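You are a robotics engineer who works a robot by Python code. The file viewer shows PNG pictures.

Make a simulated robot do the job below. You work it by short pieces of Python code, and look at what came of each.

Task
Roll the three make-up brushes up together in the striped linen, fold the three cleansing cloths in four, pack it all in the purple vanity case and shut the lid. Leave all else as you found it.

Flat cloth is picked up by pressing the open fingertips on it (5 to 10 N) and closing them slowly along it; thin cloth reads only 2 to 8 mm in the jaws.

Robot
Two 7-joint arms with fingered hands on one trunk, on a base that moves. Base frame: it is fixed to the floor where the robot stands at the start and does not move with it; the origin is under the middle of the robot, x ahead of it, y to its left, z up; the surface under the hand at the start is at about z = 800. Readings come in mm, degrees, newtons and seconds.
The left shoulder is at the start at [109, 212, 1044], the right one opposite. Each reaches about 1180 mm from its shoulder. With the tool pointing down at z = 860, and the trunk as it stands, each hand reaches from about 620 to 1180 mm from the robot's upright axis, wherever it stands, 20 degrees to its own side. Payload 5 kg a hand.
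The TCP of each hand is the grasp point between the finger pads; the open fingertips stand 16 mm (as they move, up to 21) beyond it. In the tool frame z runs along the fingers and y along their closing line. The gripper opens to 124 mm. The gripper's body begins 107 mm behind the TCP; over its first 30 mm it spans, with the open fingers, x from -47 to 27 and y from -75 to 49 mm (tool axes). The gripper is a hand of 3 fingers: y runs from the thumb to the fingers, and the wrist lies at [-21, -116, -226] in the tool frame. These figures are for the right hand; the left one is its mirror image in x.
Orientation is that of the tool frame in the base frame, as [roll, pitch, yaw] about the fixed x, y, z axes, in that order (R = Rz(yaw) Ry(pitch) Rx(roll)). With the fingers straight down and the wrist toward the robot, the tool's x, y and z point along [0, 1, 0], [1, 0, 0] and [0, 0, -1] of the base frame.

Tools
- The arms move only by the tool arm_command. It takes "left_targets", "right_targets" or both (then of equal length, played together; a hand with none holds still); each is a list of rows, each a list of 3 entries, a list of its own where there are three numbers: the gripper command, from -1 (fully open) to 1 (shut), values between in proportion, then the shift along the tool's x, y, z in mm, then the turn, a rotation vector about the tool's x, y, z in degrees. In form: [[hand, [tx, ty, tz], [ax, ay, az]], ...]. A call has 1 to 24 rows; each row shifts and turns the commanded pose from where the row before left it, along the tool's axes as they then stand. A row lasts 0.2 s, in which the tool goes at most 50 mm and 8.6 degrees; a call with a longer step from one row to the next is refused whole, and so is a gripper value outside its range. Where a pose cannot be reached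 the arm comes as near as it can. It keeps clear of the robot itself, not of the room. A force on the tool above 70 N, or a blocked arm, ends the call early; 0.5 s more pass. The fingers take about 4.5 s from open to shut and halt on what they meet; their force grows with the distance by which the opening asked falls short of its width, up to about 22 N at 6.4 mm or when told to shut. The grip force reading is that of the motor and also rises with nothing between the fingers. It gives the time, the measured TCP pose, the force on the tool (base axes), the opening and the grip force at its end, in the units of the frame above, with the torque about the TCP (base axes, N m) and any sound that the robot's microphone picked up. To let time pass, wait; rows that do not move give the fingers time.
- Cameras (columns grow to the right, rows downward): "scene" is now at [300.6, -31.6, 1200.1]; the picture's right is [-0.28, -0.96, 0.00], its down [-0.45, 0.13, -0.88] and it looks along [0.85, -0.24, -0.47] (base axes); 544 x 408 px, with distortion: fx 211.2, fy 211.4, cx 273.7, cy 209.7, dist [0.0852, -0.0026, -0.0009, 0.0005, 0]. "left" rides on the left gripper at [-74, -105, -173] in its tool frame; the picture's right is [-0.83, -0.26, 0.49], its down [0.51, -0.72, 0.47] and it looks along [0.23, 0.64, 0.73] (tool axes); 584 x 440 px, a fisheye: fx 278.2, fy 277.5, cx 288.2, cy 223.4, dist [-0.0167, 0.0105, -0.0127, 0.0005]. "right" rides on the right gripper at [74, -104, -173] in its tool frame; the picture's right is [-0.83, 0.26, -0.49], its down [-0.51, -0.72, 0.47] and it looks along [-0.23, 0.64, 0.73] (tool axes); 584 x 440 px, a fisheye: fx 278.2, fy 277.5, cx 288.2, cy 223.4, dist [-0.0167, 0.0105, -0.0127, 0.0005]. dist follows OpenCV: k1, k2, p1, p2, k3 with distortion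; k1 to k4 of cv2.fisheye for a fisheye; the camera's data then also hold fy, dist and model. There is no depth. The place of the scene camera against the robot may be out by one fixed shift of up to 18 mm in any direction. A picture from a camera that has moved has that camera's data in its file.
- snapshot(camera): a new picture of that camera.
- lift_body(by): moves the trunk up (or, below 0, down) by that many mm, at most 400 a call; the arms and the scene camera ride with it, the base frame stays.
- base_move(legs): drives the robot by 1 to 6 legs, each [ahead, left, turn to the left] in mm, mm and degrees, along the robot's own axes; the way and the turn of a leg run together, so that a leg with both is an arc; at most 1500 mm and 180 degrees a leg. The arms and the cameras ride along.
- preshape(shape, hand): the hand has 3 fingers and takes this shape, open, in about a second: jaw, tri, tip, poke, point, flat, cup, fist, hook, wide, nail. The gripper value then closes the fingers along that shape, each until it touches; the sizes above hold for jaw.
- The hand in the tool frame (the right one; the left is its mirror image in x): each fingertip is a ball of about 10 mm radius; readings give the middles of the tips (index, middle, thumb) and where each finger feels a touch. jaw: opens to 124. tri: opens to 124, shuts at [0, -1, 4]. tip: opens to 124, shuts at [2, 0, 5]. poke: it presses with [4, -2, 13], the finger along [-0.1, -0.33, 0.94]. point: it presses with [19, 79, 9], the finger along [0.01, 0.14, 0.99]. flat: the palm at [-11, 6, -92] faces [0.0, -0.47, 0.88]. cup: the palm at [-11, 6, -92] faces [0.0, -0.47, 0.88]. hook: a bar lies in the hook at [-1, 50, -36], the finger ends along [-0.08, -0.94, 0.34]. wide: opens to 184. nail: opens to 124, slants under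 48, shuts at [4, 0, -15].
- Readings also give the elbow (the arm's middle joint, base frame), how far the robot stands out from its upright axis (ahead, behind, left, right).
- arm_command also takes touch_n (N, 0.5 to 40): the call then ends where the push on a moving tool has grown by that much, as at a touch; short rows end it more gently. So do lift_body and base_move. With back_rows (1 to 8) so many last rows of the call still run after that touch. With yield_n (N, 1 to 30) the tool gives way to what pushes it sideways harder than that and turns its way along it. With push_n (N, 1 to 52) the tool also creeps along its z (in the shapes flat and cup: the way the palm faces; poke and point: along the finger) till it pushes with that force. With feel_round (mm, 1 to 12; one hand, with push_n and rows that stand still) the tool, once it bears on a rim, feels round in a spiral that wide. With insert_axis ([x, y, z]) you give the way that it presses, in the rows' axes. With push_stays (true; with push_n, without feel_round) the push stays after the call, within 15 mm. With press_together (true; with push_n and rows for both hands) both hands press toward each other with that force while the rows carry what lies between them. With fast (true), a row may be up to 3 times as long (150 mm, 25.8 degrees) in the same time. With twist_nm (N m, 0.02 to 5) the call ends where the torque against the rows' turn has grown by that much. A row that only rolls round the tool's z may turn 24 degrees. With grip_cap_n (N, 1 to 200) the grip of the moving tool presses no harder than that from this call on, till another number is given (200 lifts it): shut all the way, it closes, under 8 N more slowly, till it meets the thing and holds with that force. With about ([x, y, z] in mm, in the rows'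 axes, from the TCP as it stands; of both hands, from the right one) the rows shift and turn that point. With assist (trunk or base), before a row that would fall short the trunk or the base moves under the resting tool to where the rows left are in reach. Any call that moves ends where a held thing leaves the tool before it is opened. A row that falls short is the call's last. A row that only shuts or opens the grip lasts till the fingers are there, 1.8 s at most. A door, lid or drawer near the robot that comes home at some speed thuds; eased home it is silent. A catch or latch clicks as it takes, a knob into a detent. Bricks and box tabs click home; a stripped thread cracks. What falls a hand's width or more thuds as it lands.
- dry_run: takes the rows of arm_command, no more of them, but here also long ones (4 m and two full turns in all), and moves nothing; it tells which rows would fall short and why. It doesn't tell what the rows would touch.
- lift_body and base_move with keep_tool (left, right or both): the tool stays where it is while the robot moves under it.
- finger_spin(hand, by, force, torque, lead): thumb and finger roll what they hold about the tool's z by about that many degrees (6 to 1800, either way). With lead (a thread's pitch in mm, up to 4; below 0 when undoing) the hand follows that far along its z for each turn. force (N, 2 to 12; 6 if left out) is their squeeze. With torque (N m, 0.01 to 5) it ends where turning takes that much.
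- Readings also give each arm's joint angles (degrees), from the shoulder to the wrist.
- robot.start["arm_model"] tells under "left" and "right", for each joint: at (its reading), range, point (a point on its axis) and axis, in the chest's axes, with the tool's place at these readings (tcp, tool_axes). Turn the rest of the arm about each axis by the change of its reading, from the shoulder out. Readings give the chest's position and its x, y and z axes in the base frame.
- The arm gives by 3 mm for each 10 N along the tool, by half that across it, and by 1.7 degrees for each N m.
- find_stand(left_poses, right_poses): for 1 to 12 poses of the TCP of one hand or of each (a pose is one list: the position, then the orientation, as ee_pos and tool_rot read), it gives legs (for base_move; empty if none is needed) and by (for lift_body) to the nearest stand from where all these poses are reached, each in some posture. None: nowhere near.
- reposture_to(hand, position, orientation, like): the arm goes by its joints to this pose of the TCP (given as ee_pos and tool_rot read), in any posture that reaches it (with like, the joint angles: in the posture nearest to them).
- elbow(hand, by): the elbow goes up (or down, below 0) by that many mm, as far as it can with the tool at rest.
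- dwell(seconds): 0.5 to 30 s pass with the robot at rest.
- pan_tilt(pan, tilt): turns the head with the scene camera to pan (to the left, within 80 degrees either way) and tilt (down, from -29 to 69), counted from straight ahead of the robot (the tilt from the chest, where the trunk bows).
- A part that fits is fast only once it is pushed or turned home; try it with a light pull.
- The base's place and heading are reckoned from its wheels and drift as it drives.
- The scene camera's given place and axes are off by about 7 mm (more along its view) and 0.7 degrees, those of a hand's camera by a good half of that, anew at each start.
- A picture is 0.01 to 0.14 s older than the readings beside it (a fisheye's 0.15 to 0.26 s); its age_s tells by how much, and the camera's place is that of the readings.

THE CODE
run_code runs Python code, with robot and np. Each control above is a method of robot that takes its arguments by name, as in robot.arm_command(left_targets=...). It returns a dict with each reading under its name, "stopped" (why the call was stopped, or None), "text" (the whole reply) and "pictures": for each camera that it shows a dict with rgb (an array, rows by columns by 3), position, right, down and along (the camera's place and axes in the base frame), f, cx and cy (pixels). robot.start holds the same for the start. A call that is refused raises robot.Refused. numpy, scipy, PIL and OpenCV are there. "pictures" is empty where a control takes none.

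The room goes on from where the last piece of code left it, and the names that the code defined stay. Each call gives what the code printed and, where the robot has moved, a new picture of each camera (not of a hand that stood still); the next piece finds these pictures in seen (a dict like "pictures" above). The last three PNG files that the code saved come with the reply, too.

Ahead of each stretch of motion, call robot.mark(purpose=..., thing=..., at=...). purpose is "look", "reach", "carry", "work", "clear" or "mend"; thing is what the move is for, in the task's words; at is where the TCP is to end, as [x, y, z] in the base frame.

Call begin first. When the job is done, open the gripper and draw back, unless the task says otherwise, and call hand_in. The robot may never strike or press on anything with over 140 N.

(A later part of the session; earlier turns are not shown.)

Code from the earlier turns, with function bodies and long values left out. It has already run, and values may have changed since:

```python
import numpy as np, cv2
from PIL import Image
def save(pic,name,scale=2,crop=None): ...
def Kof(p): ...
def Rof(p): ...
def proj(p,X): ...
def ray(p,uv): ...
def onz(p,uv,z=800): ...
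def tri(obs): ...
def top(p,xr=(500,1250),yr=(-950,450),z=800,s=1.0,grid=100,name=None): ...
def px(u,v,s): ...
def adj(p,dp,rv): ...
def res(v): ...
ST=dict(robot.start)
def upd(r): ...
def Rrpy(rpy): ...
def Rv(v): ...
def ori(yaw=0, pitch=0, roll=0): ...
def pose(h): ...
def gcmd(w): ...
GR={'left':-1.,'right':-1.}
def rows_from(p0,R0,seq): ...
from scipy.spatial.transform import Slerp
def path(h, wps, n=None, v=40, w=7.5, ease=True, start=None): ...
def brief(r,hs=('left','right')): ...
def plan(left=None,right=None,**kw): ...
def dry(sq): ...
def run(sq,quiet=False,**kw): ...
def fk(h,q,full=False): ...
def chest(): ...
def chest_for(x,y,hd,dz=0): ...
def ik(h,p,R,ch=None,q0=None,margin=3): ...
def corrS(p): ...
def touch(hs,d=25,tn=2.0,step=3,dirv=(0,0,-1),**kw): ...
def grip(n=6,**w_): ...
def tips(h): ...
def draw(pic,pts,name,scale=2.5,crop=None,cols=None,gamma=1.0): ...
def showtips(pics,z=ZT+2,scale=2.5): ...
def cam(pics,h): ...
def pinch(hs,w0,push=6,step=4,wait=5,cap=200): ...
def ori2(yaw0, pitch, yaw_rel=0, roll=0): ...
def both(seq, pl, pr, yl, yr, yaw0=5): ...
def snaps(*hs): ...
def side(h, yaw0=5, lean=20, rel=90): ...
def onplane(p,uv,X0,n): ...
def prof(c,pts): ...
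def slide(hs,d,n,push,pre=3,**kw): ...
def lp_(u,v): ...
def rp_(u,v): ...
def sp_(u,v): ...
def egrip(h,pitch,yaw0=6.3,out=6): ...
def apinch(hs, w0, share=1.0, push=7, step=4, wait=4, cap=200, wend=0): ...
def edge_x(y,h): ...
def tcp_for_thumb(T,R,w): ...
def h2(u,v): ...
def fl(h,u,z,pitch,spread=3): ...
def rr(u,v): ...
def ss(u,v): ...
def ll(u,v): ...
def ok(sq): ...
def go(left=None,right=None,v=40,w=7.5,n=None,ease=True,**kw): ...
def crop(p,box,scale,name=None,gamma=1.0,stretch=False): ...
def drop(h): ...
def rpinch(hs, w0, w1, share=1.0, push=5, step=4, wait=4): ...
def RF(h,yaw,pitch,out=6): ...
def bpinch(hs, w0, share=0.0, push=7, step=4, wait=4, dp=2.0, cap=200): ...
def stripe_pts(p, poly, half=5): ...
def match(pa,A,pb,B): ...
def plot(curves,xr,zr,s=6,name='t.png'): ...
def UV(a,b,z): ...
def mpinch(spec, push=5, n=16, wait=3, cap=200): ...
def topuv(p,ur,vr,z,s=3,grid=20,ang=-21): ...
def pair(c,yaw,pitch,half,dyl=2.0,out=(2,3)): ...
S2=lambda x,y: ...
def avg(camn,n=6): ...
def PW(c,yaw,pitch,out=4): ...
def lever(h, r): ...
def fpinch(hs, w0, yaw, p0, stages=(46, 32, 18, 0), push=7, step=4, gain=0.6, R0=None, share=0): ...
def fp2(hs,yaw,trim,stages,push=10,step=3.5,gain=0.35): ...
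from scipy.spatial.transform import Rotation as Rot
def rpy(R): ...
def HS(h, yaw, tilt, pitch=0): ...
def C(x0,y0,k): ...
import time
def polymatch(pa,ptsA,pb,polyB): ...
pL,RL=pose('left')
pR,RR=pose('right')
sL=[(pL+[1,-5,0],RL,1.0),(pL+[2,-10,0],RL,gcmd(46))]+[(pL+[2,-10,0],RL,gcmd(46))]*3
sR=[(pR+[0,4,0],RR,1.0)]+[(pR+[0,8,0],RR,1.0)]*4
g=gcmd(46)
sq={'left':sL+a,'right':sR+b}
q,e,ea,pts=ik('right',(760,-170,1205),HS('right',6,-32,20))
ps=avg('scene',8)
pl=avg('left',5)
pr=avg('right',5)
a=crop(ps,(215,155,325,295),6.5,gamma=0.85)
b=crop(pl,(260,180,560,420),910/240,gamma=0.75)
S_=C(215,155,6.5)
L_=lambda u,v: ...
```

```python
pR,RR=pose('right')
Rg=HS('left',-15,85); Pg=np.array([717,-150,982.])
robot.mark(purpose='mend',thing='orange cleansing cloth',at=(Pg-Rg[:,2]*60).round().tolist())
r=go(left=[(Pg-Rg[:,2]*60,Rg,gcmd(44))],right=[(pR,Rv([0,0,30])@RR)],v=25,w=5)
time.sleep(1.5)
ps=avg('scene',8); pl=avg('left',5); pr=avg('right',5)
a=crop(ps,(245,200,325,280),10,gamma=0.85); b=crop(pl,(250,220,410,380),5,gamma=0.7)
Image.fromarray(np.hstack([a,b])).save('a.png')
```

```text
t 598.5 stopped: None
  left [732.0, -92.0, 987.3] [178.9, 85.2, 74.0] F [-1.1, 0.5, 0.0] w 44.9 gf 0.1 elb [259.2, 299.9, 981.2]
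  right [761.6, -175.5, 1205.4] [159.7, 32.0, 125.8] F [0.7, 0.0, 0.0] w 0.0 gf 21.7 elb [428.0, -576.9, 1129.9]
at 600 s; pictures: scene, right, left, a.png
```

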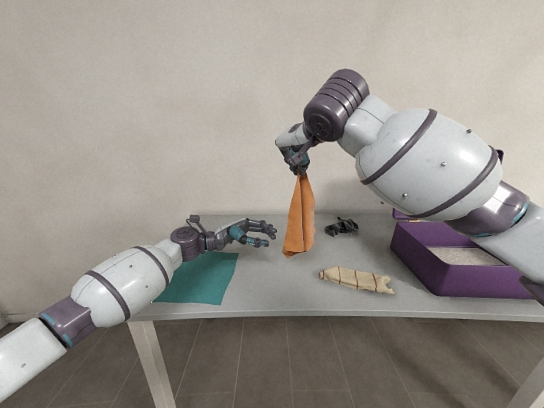

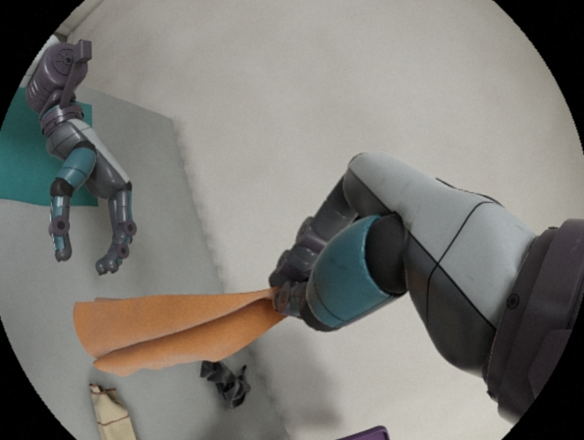

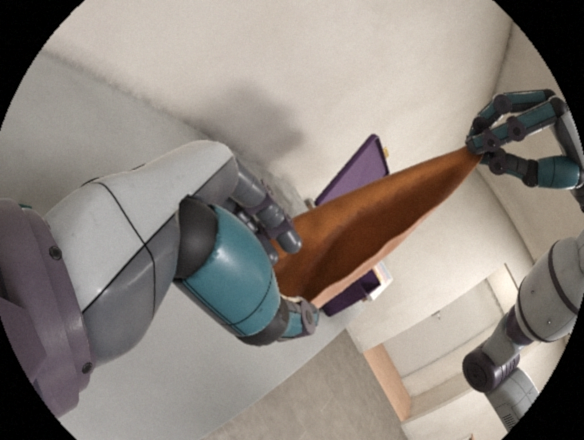

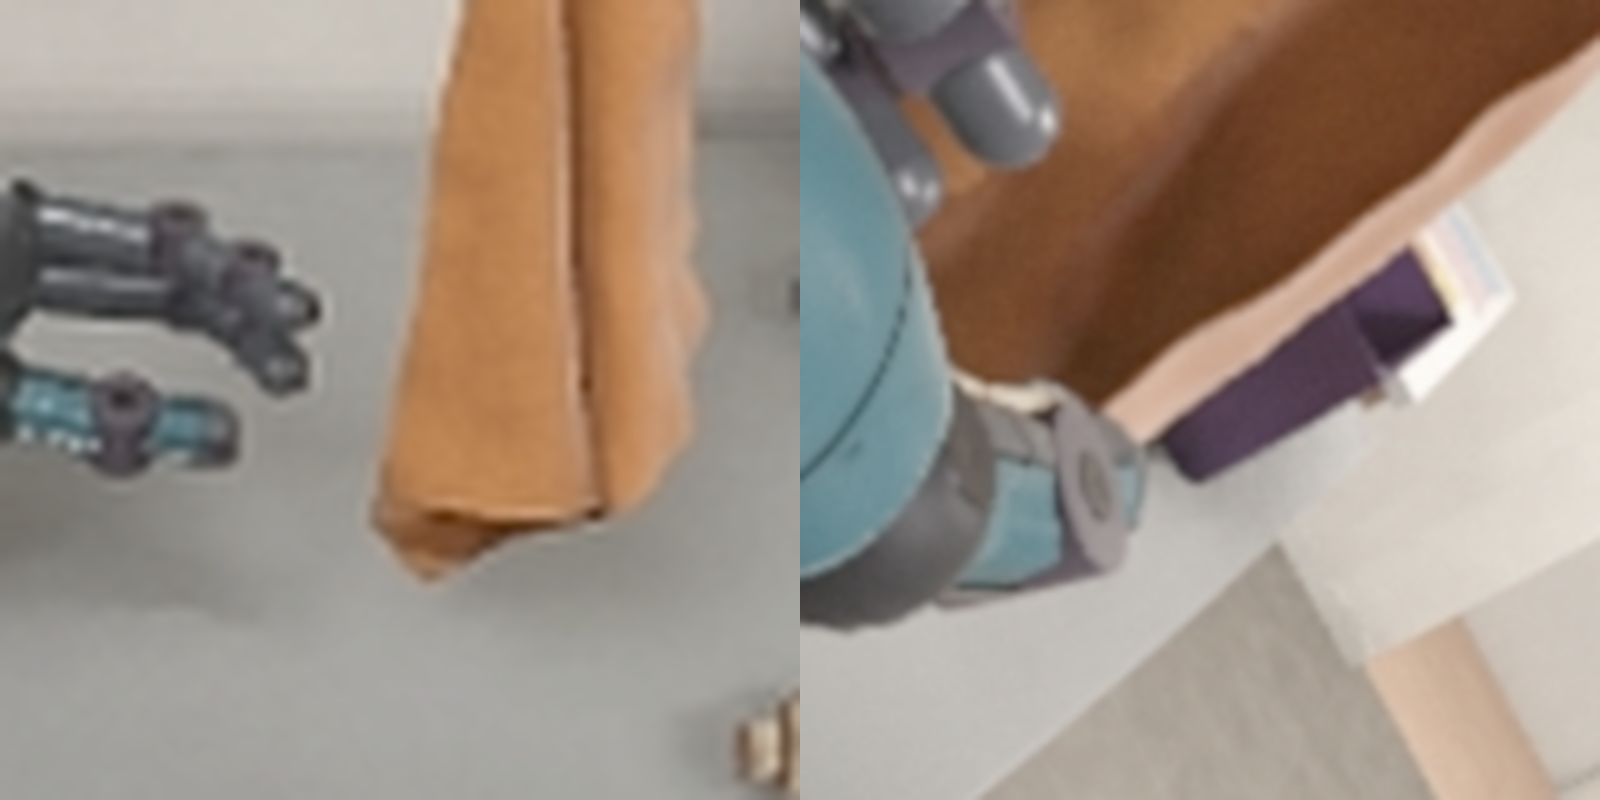

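```python
S_=C(245,200,10); L_=lambda u,v:C(250,220,5)(u-800,v)
for o in polymatch(pr,[(74,302)],ps,[S_(*u) for u in [(400,400),(385,470),(390,500),(430,510),(500,515)]]): print('P',o)
for o in polymatch(pl,[L_(*u) for u in [(1105,405),(1180,340),(1280,282)]],pr,[(74,302),(95,300),(120,297),(150,295),(200,293)]): print('up',o)
for o in polymatch(pr,[(75,320),(78,335),(85,348),(95,357)],ps,[S_(*u) for u in [(385,470),(390,497),(430,508),(500,515),(560,510),(598,500)]]): print('low',o)
```

```text
P (array([ 709., -145.,  972.]), 2.7)
up (array([ 715., -143.,  979.]), 0.0)
up (array([ 719., -145.,  997.]), 0.0)
up (array([ 720., -146., 1018.]), 0.0)
low (array([ 712., -161.,  956.]), 0.0)
low (array([ 710., -179.,  956.]), 0.1)
low (array([ 715., -196.,  955.]), 0.0)
low (array([ 728., -210.,  950.]), 0.0)
at 600 s; pictures: none, as the robot has not moved
```

```python
Rg=HS('left',-6,87); Pg=np.array([717,-162,982.])
robot.mark(purpose='mend',thing='orange cleansing cloth',at=Pg.tolist())
r=go(left=[(Pg-Rg[:,2]*35,Rg),(Pg,Rg)],v=22)
r=run({'left':[(Pg,Rg,gcmd(44)),(Pg,Rg,1.0),(Pg,Rg,1.0)]})
if ST['left_grip_force']<15: r=run({'left':[(*pose('left'),1.0)]*4})
print(r['left_fingertips'])
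ps=avg('scene',6); pl=avg('left',4)
a=crop(ps,(245,200,325,280),10,gamma=0.85); b=crop(pl,(230,200,390,360),5,gamma=0.7)
Image.fromarray(np.hstack([a,b])).save('a.png')
```

```text
t 601.5 stopped: None
  left [717.3, -162.0, 982.2] [-176.0, 87.1, 87.8] F [-1.3, 0.4, -0.3] w 44.9 gf 0.0 elb [246.8, 302.9, 967.0]
t 604.8 stopped: None
  left [716.8, -161.9, 981.7] [-176.0, 87.1, 87.8] F [-1.2, 0.5, 0.7] w 0.0 gf 21.6 elb [245.9, 304.2, 965.8]
[[-4.3, 3.9, 4.9], [15.0, 0.0, 4.2], [1.4, -11.0, 3.9]]
at 606 s; pictures: scene, left, a.png
```

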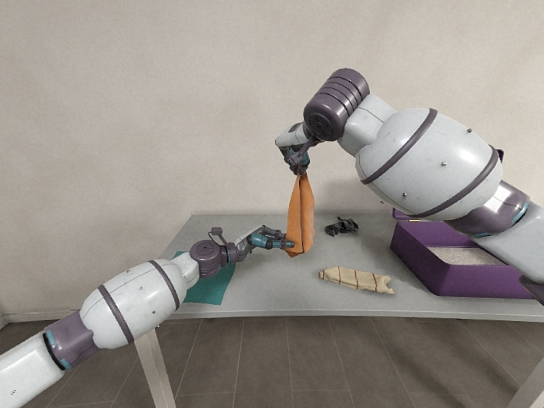

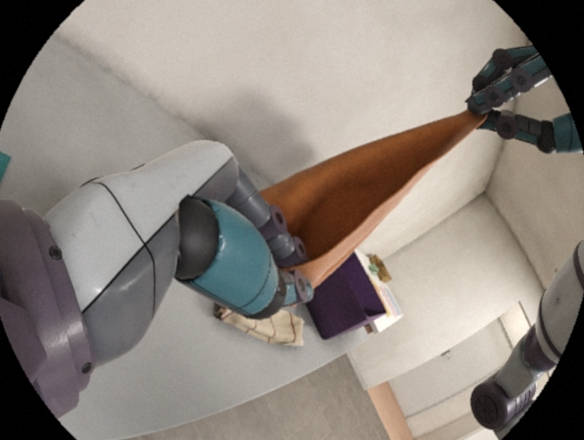

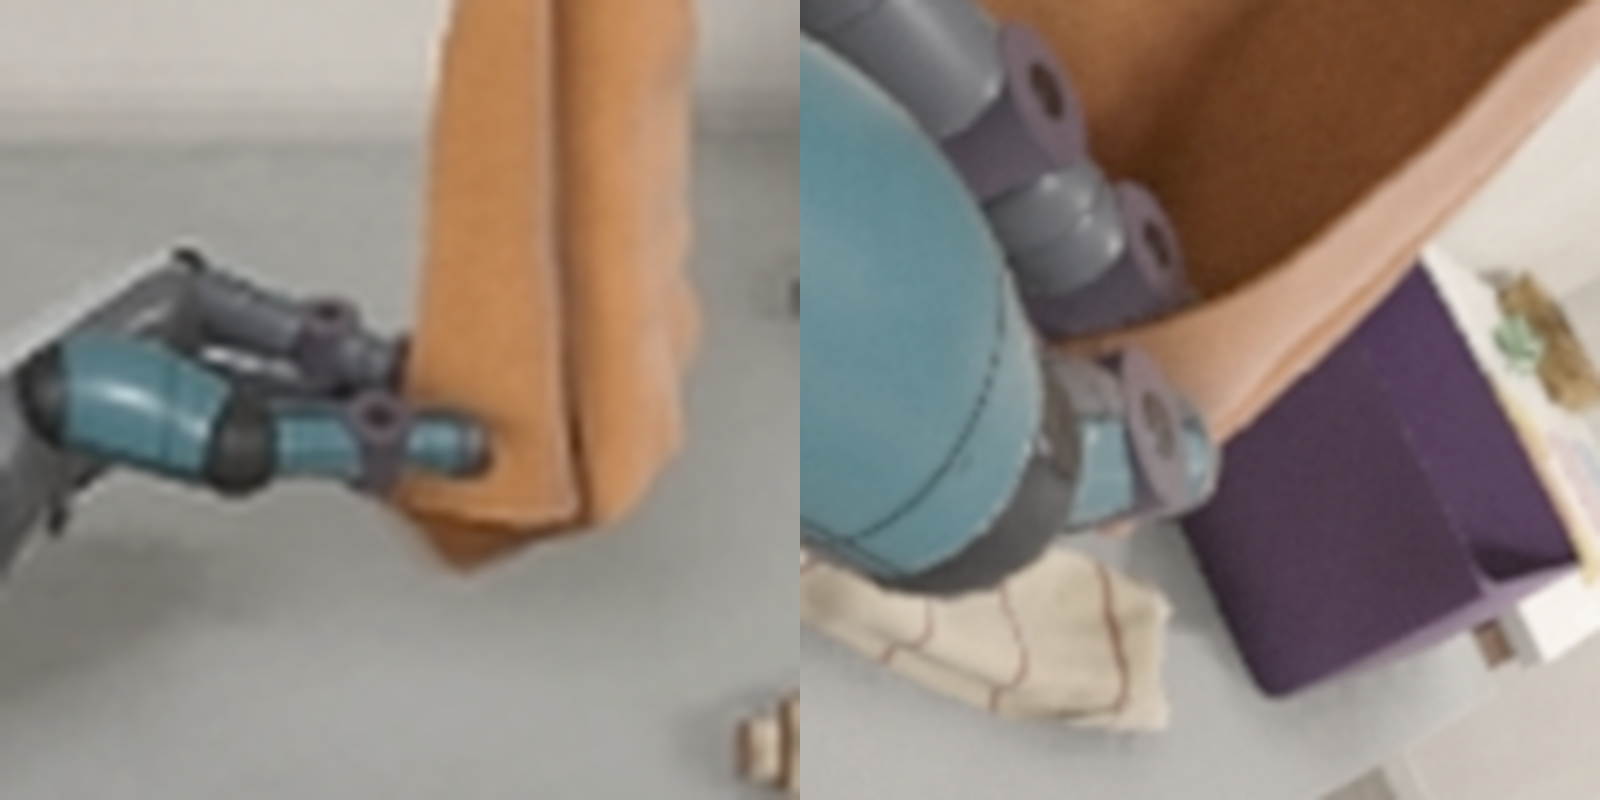

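```python
U=np.array([np.cos(np.radians(6.3)),np.sin(np.radians(6.3)),0]); V=np.array([-U[1],U[0],0]); Z=np.array([0,0,1.])
pL,RL=pose('left'); pR,RR=pose('right')
M0=(pL+pR)/2; d0=(pR-pL)/np.linalg.norm(pR-pL); M1=np.array([690,-124,1085.])
RL1=HS('left',6.3,0,10); RR1=HS('right',6.3,0,10)
sl=Slerp([0,1],Rot.from_matrix([RL,RL1])); sr=Slerp([0,1],Rot.from_matrix([RR,RR1]))
rv=np.cross(d0,-V); ang=np.arccos(d0@-V); rv=rv/np.linalg.norm(rv)*ang
WL=[];WR=[]
for f in (0.25,0.5,0.75,1.0):
    d=Rot.from_rotvec(rv*f).apply(d0)*(107 if f<1 else 109); M=M0*(1-f)+M1*f+Z*25*np.sin(np.pi*f)
    WL.append((M-d,sl(f).as_matrix())); WR.append((M+d,sr(min(1,f*1.3)).as_matrix()))
sq=plan(left=WL,right=WR,w=7,v=30)
print(len(sq['left']),[round(np.linalg.norm(a[0]-b[0])) for a,b in zip(sq['left'],sq['right'])])
if ok(sq):
    robot.mark(purpose='mend',thing='orange cleansing cloth',at=WL[-1][0].round().tolist())
    r=run(sq)
time.sleep(1.5)
ps=avg('scene',6); crop(ps,(195,165,355,325),6,'a.png',gamma=0.85)
```

```text
15 [224, 218, 215, 214, 214, 214, 214, 215, 215, 215, 215, 214, 215, 217, 218]
t 609.8 stopped: None
  left [677.1, -15.6, 1085.2] [169.6, -0.1, 96.6] F [-0.1, -0.4, -0.3] w 0.0 gf 22.2 elb [265.1, 344.0, 1344.1]
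  right [702.0, -232.8, 1085.2] [170.2, 0.3, 96.4] F [0.1, 0.3, 0.0] w 0.0 gf 21.8 elb [392.9, -602.9, 1043.2]
at 611 s; pictures: scene, right, left, a.png
```

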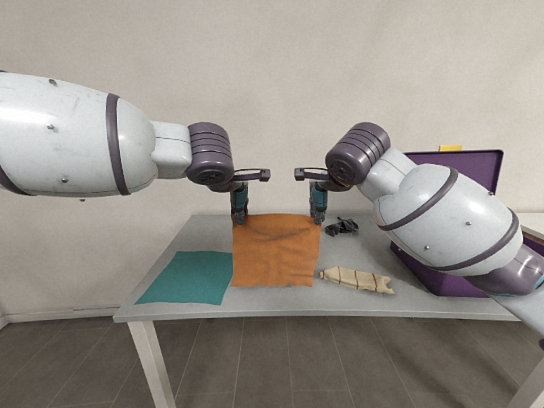

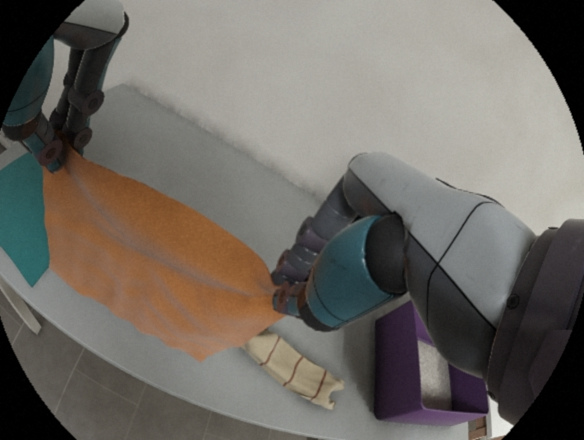

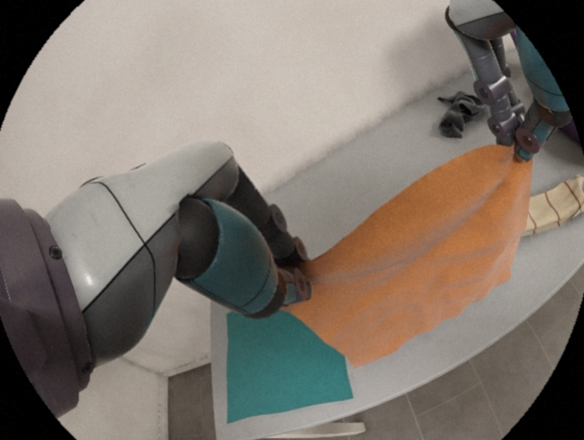

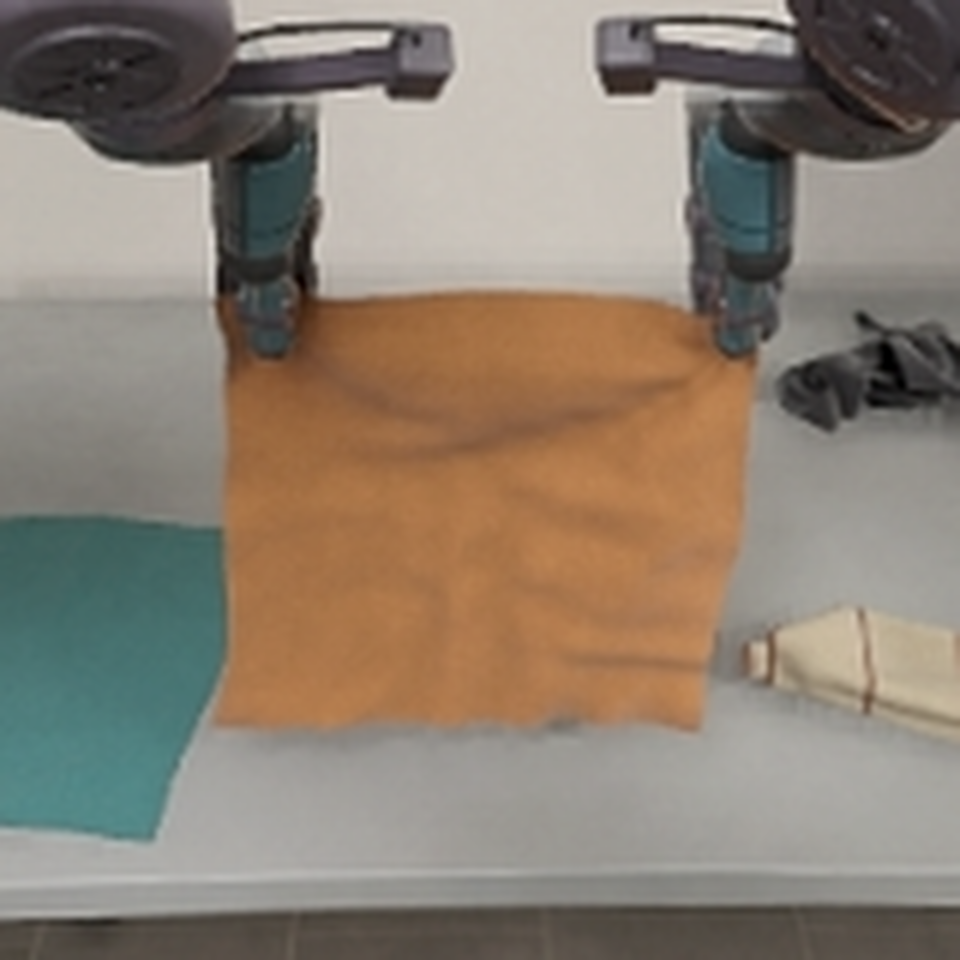

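```python
def CL(x,z,y0=-127): return np.array([x,y0+(x-655)*0.11,z])
def pair(M,pt,half,g=None,tilt=0):
    return (M+V*half,HS('left',6.3,tilt,pt),g),(M-V*half,HS('right',6.3,tilt,pt),g)
pl=cam(seen,'left'); pr=cam(seen,'right')
print(tri([(pl,(352,366)),(pr,(55,277)),(ps,(195+216/6,165+724/6))]),tri([(pl,(510,280)),(pr,(203,360)),(ps,(195+700/6,165+730/6))]))
W=[pair(CL(600,1070),6,112.5),pair(CL(585,1020),2,112.5),pair(CL(680,965),-12,112.5),pair(CL(822,900),-25,112.5)]
sq=plan(left=[w[0] for w in W],right=[w[1] for w in W],v=24); print(len(sq['left']),ok(sq),ST['left_joint angles'])
```

```text
(array([661.7,  16.4, 840.4]), [7.8, 9.0, 1.2]) (array([ 695.1, -243.9,  830.2]), [2.0, 2.7, 1.0])
19 True [143.2, 41.9, -109.2, 110.6, 58.1, -66.2, 79.5]
at 611 s; pictures: scene
```

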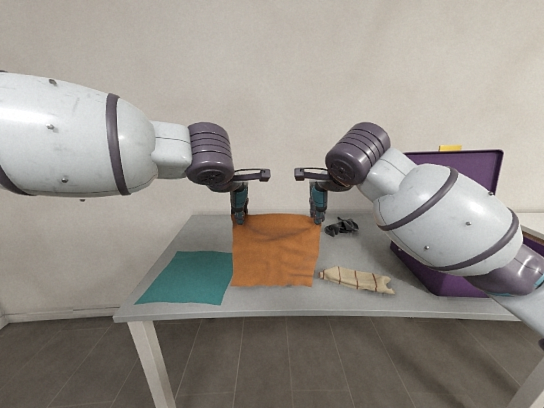

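```python
robot.mark(purpose='work',thing='orange cleansing cloth',at=W[-1][0][0].round().tolist())
r=run(sq); print(ST['left_joint angles'],ST['right_joint angles'])
ps=avg('scene',6); pl=avg('left',3); pr=avg('right',3)
ims=[top(q,(580,900),(-320,80),z=798,s=1.6,grid=50) for q in (ps,pl,pr)]
Image.fromarray(np.hstack(ims)).save('t.png')
```

```text
t 615.4 stopped: None
  left [808.9, 2.8, 899.5] [-155.1, 0.2, 96.1] F [-0.1, -2.0, 0.2] w 0.0 gf 21.7 elb [392.0, 188.1, 1225.0]
  right [834.7, -219.5, 900.4] [-155.3, -0.3, 96.4] F [-0.5, 1.3, 0.4] w 0.0 gf 21.6 elb [444.9, -451.9, 1070.0]
[123.5, 19.3, -106.9, 53.4, 95.5, -69.5, 34.6] [100.2, 14.4, -49.7, 52.5, 47.5, -92.6, 25.4]
at 616 s; pictures: scene, right, left, t.png
```

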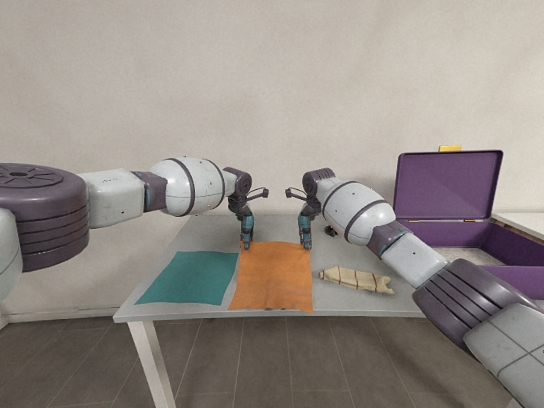

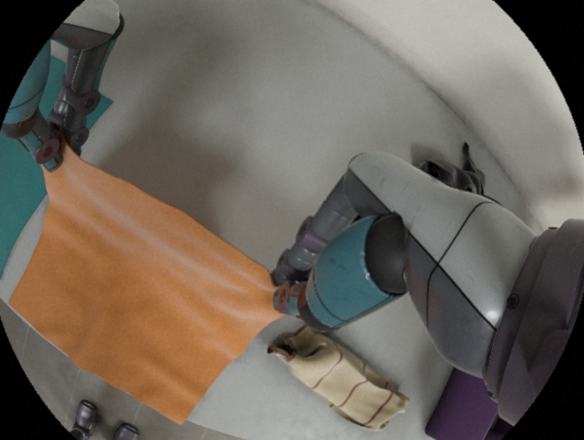

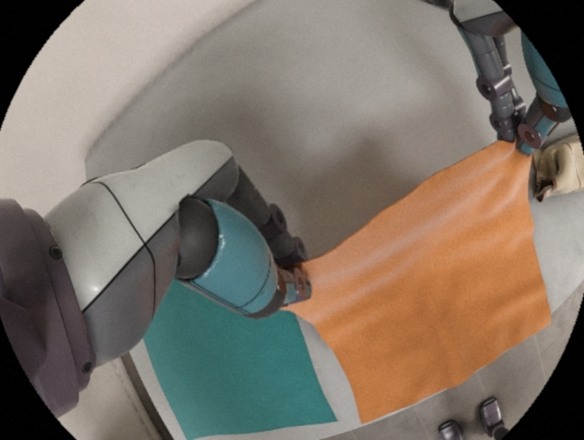

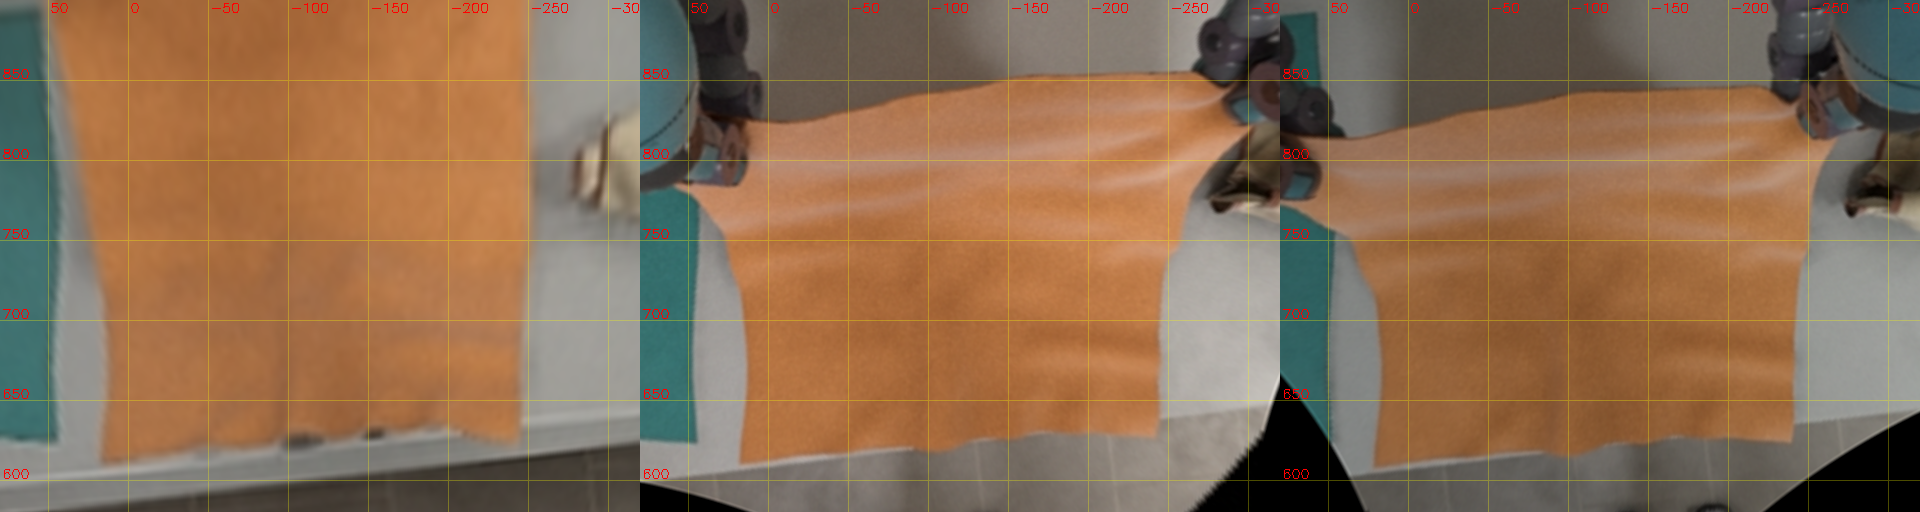

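```python
def pair2(M,pt,half,yaw,g=None):
    Vv=Rv([0,0,yaw])[:,1]; M=np.array(M,float)
    return (M+Vv*half,ori(yaw,pt),g),(M-Vv*half,ori(yaw,pt),g)
robot.mark(purpose='work',thing='orange cleansing cloth',at=[655,3,828])
W=[pair2((847,-106,900),-22,112.5,5)]
r=go(left=[w[0] for w in W],right=[w[1] for w in W],v=14,quiet=True)
W=[pair2((805,-104,903),0,112,4),pair2((745,-106,885),24,112,3.5),pair2((695,-108,853),42,112,3.5),pair2((666,-109,832),47,112,3.5)]
r=go(left=[w[0] for w in W],right=[w[1] for w in W],v=20,w=6.5)
ps=avg('scene',6); pl=avg('left',3); pr=avg('right',3)
ims=[top(q,(580,900),(-320,80),z=798,s=1.6,grid=50) for q in (ps,pl,pr)]
Image.fromarray(np.hstack(ims)).save('t.png')
```

```text
t 620.0 stopped: None
  left [658.5, 1.8, 832.4] [133.1, 0.1, 93.4] F [-0.1, -2.2, -0.6] w 0.0 gf 22.3 elb [257.9, 367.0, 1112.1]
  right [673.0, -221.0, 831.8] [132.9, 0.1, 93.5] F [0.1, 2.7, -0.2] w 0.0 gf 22.6 elb [227.0, -648.9, 867.1]
at 620 s; pictures: scene, right, left, t.png
```

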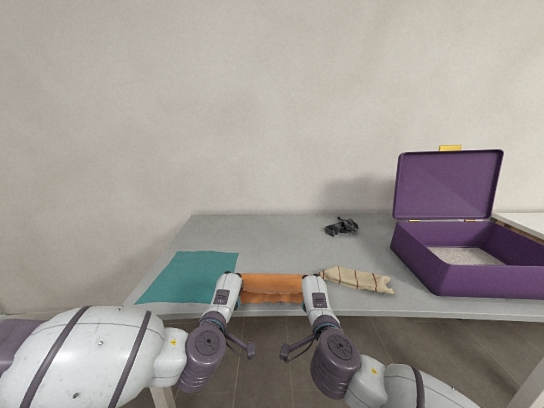

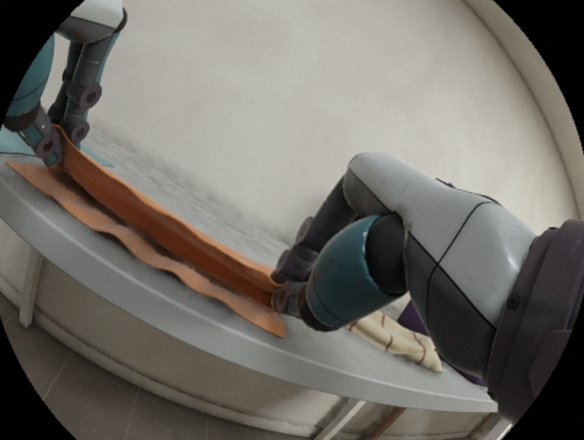

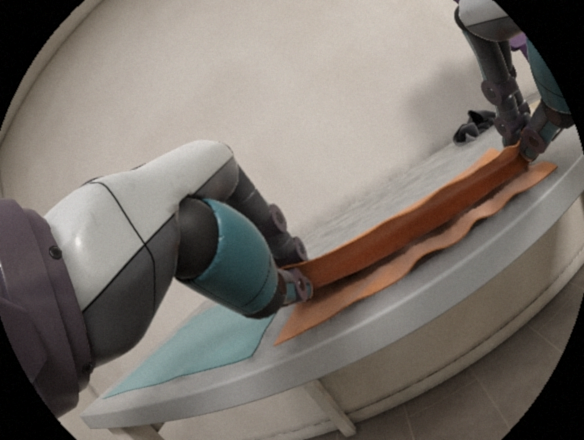

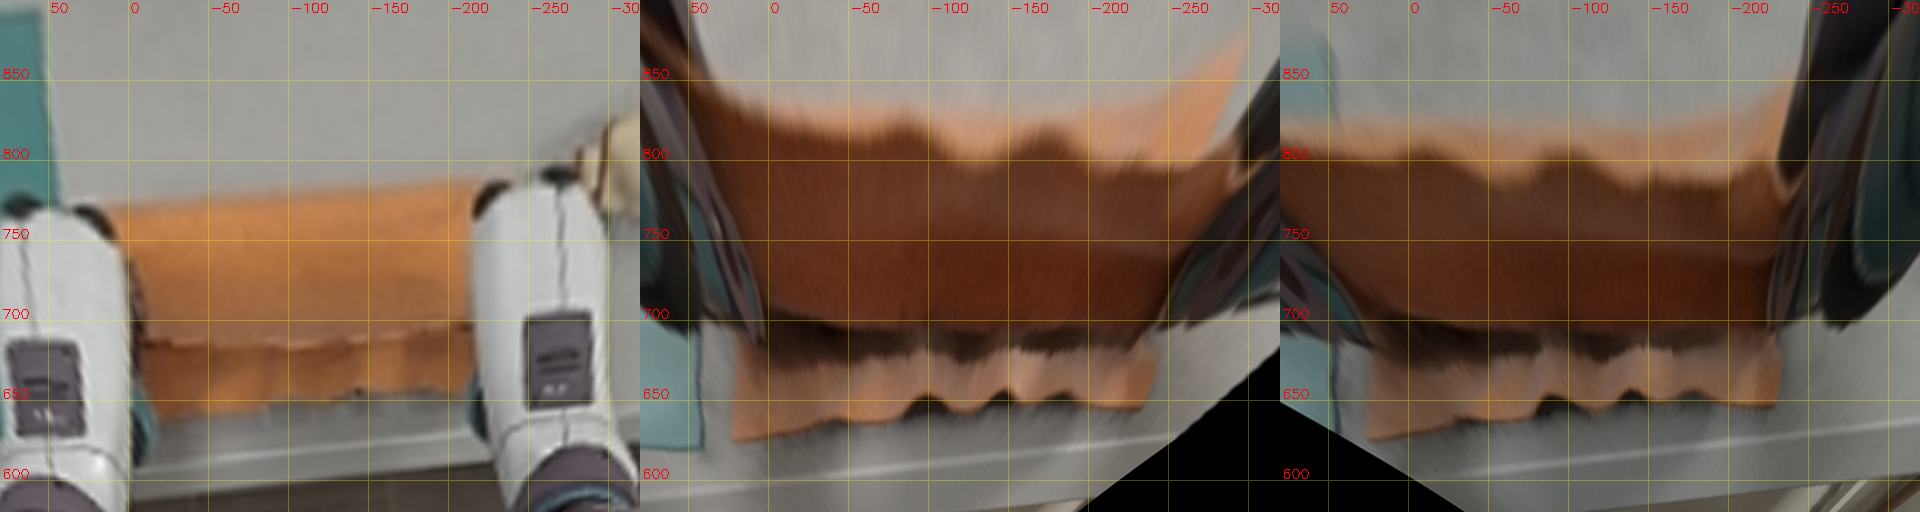

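```python
ps=avg('scene',10); pl=avg('left',6); pr=avg('right',6)
crop(ps,(225,260,320,320),10,'a.png',gamma=0.85)
a=crop(pl,(270,130,570,360),3,gamma=0.75); b=crop(pr,(0,115,300,345),3,gamma=0.75); Image.fromarray(np.hstack([a,b])).save('b.png')
print(tri([(pl,(275,344)),(pr,(7,163))]),tri([(pl,(557,166)),(pr,(283,337))]),ps['position'])
```

```text
(array([622.9,  19.6, 799.2]), [0.1, 0.1]) (array([ 634. , -223.9,  803.5]), [0.8, 0.8]) [ 152.6 -172.  1357.3]
at 620 s; pictures: a.png, b.png
```

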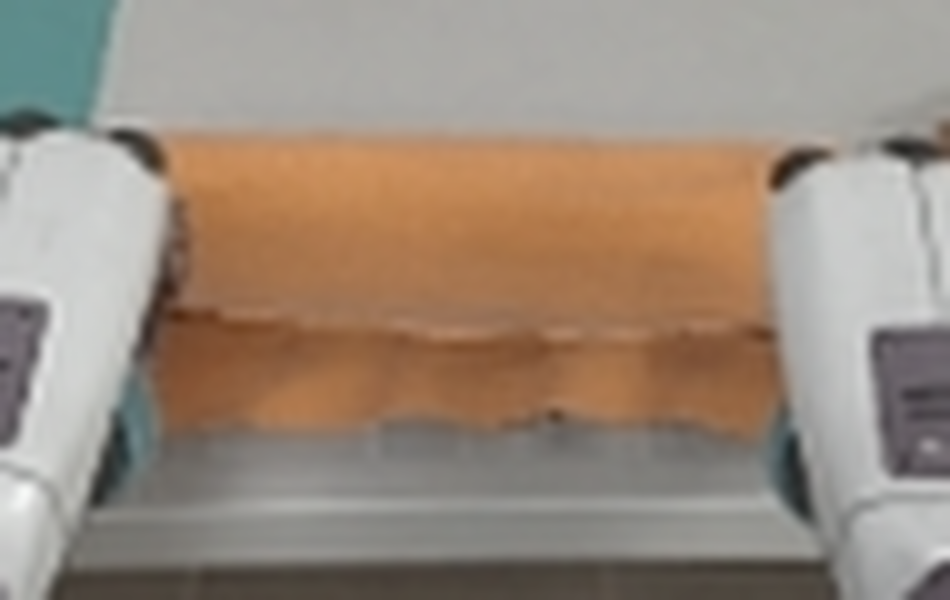

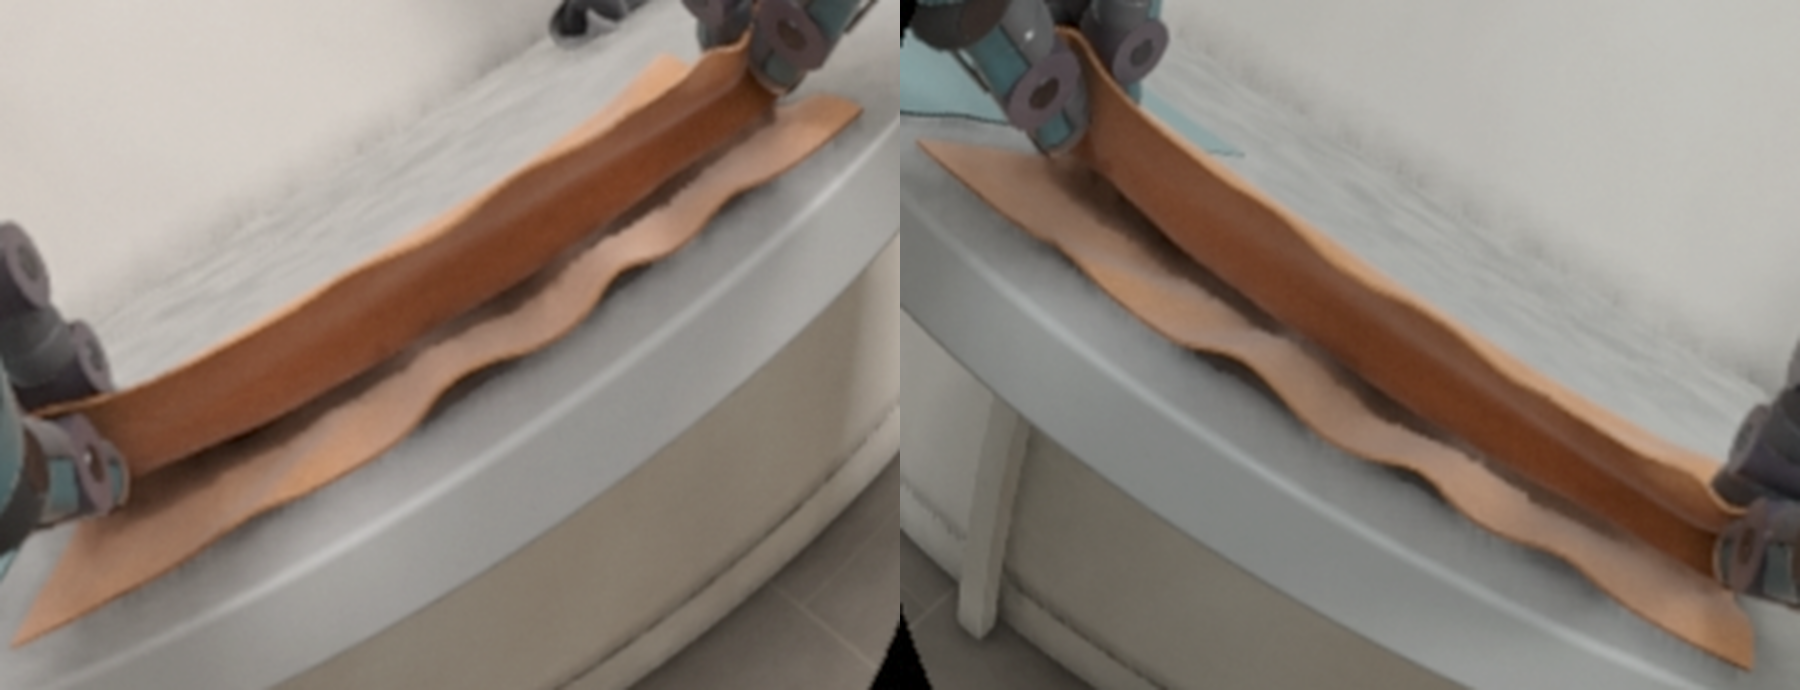

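```python
S_=C(225,260,10); R_=lambda u,v:C(0,115,3)(u-900,v)
topR=[R_(*u) for u in [(1090,50),(1130,105),(1200,165),(1275,220),(1330,268),(1400,302),(1470,350),(1530,393),(1620,450),(1700,490)]]
botR=[R_(*u) for u in [(917,145),(1000,215),(1055,245),(1130,310),(1190,348),(1240,362),(1300,420),(1350,458),(1420,475),(1500,535),(1570,565),(1640,620),(1750,668)]]
def pm(ptsA,poly):
    # scene column fixes y; the hand camera's line fixes depth
    return [o for o in polymatch(ps,ptsA,pr,poly)]
print('top',pm([S_(*u) for u in [(200,315),(330,328),(470,338),(620,338),(750,330)]],topR))
print('bot',pm([S_(*u) for u in [(200,432),(330,432),(470,432),(620,425),(740,440)]],botR))
```

```text
top [(array([650., -30., 835.]), 0.2), (array([651., -72., 832.]), 0.2), (array([ 652., -117.,  832.]), 0.0), (array([ 661., -164.,  828.]), 0.1), (array([ 672., -203.,  825.]), 2.3)]
bot [(array([638., -31., 798.]), 0.1), (array([644., -72., 796.]), 0.2), (array([ 649., -117.,  796.]), 0.0), (array([ 657., -165.,  795.]), 0.0), (array([ 657., -203.,  793.]), 0.1)]
at 620 s; pictures: none, as the robot has not moved
```

```python
def release2(hs,back=38,yaw=3.5,low=5,after=None):
    sq={}; Uu=Rv([0,0,yaw])[:,0]
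    for h in hs:
        p_,R_=pose(h); p_=p_-Z*low
        s=[(p_+R_[:,1]*k,R_,gcmd(x)) for k,x in ((1,14),(4,20),(7,26),(9,30),(9,30))]
        p1=s[-1][0]
        s+=[(p1-Uu*back*f,R_,gcmd(34)) for f in (0.2,0.55,0.85,1.0)]
        sq[h]=s
    return sq
sq=release2(['left','right'])
robot.mark(purpose='clear',thing='orange cleansing cloth',at=[640,-200,905])
a=path('left',[(sq['left'][-1][0]+[-5,10,45],ori(3.5,38),gcmd(50)),([660,150,930],ori(3.5,15),gcmd(56))],start=sq['left'][-1][:2],n=9)
b=path('right',[(sq['right'][-1][0]+[-5,0,45],ori(8,36),gcmd(60)),([660,-185,915],ori(35,10),gcmd(104))],start=sq['right'][-1][:2],n=9)
sq={'left':sq['left']+a,'right':sq['right']+b}
if ok(sq): r=run(sq)
ps=avg('scene',6); pl=avg('left',3); pr=avg('right',3)
ims=[top(q,(580,900),(-320,80),z=799,s=1.6,grid=50) for q in (ps,pl,pr)]
Image.fromarray(np.hstack(ims)).save('t.png')
```

```text
t 624.2 stopped: None
  left [660.5, 151.2, 930.8] [165.0, 0.1, 93.5] F [0.1, -0.1, -0.1] w 54.9 gf 0.1 elb [167.9, 437.0, 1251.9]
  right [660.3, -185.3, 914.2] [169.9, 0.3, 125.0] F [-0.6, 0.0, -0.2] w 103.0 gf 0.0 elb [339.9, -669.9, 1017.0]
at 624 s; pictures: scene, right, left, t.png
```

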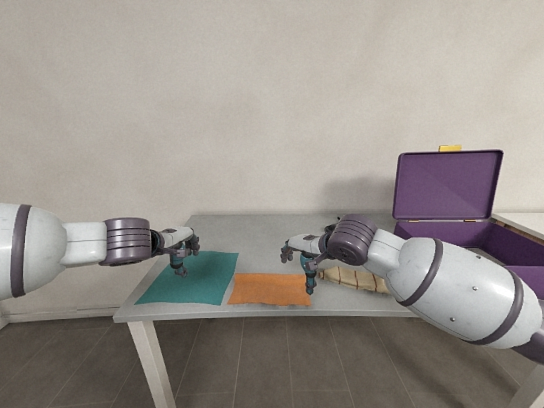

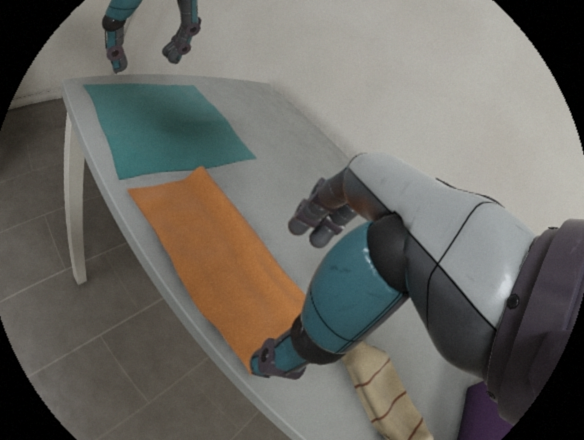

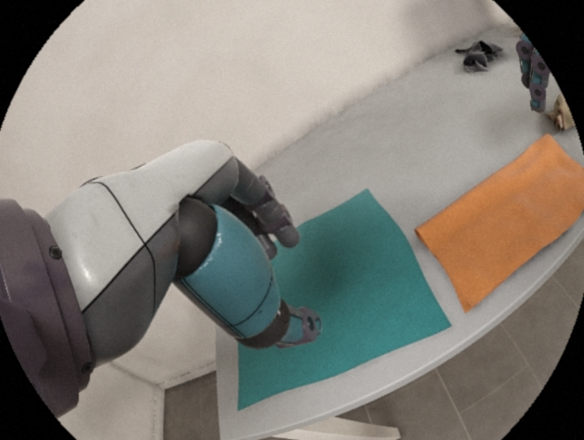

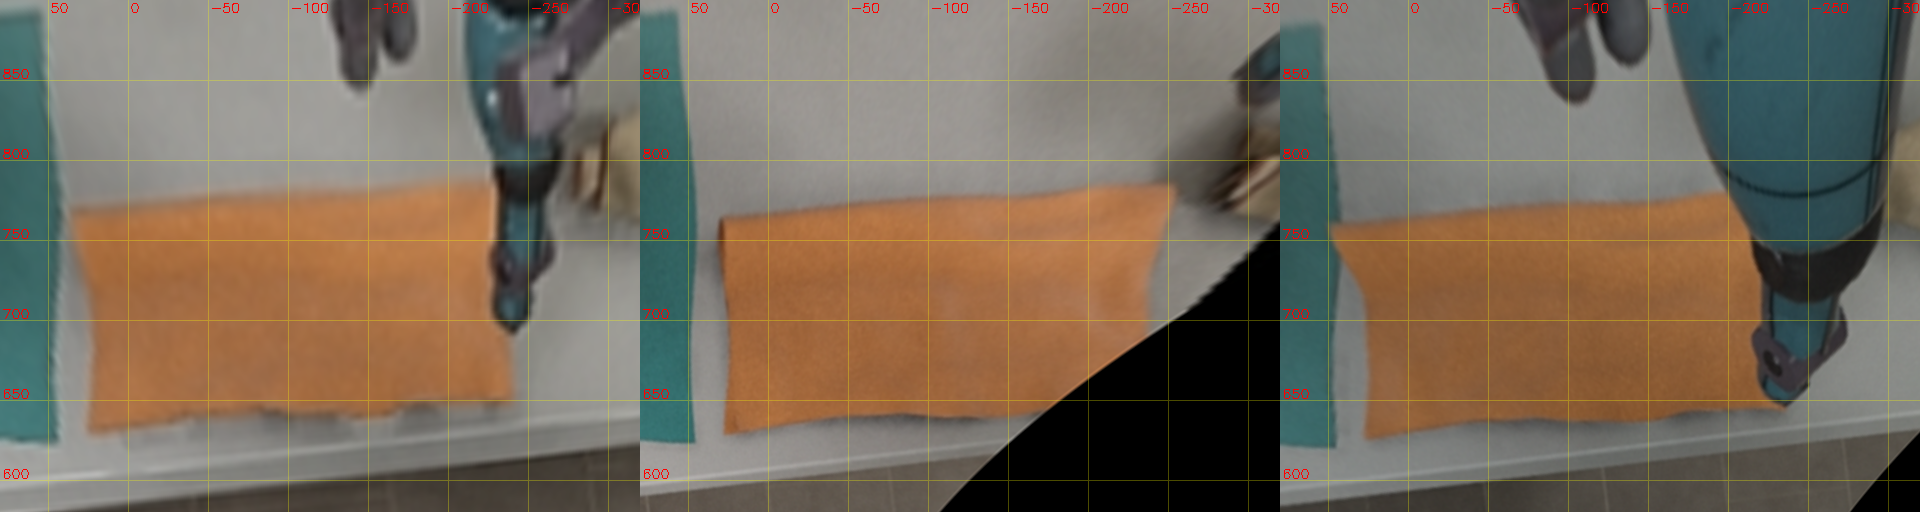

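```python
robot.mark(purpose='reach',thing='orange cleansing cloth',at=[700,-106,814])
r=go(right=[([690,-130,885],ori(75,2)),([699,-106,830],ori(94,-0.4))],w=8)
r=touch('right',d=22,tn=1.5)
p_,R_=pose('right'); print(tips('right'))
r=run({'right':[(p_,R_,GR['right'])]*3},push_n=5,quiet=True); print(lever('right',r),ST['right_joint angles'])
```

```text
t 626.4 stopped: None
  right [698.6, -105.6, 829.9] [-179.8, -0.2, -176.0] F [-0.2, -0.2, 0.2] w 103.0 gf 0.0 elb [414.0, -529.8, 1025.0]
t 628.5 stopped: stopped in row 8 (right hand): the force on the tool changed by as much as was asked; the commanded pose now lies on the row's line, as far along as the tool got
  right [698.9, -105.7, 813.9] [-179.9, 0.0, -176.2] F [0.0, -0.4, 0.8] w 102.8 gf 0.1 elb [411.0, -528.0, 1017.1]
[[ 687.6  -44.9  809. ]
 [ 711.1  -42.4  808.8]
 [ 703.3 -169.4  811.2]]
(95.7, -30.7, 2.8) [93.0, 24.0, -64.7, 73.2, 90.1, -69.4, -49.4]
at 629 s; pictures: scene, right
```

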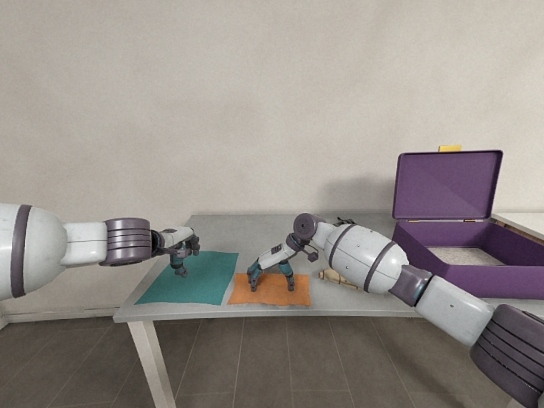

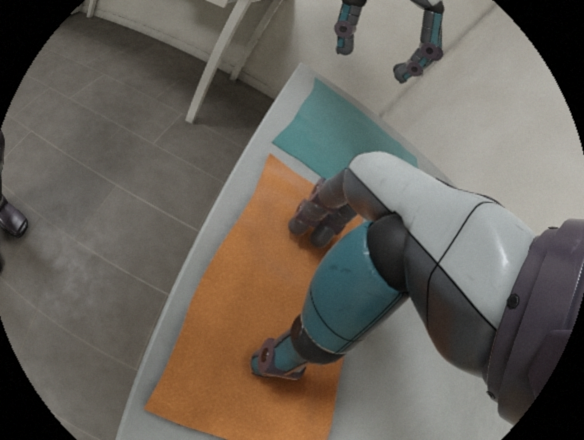

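```python
p_,R_=pose('right'); n=14; s=[(p_,ori(94,0.1),GR['right'])]*2
for i in range(1,n+1):
    f=i/n; f=f*f*(3-2*f)*0.35+f*0.65
    s.append((p_+[24*f,-42*f**0.8,0],ori(94-87.5*f,0.1),GR['right']))
robot.mark(purpose='work',thing='orange cleansing cloth',at=s[-1][0].round().tolist())
r=run({'right':s},push_n=6); print(lever('right',r))
ps=avg('scene',6); pl=avg('left',3); pr=avg('right',3)
ims=[top(q,(560,900),(-320,80),z=799,s=1.6,grid=50) for q in (ps,pl,pr)]
Image.fromarray(np.hstack(ims)).save('t.png')
```

```text
t 632.9 stopped: None
  right [722.6, -148.3, 812.5] [179.9, 0.5, 97.1] F [-0.3, 0.7, 7.0] w 93.7 gf 0.7 elb [379.1, -554.0, 972.1]
(12.9, -17.3, 7.0)
at 633 s; pictures: scene, right, t.png
```

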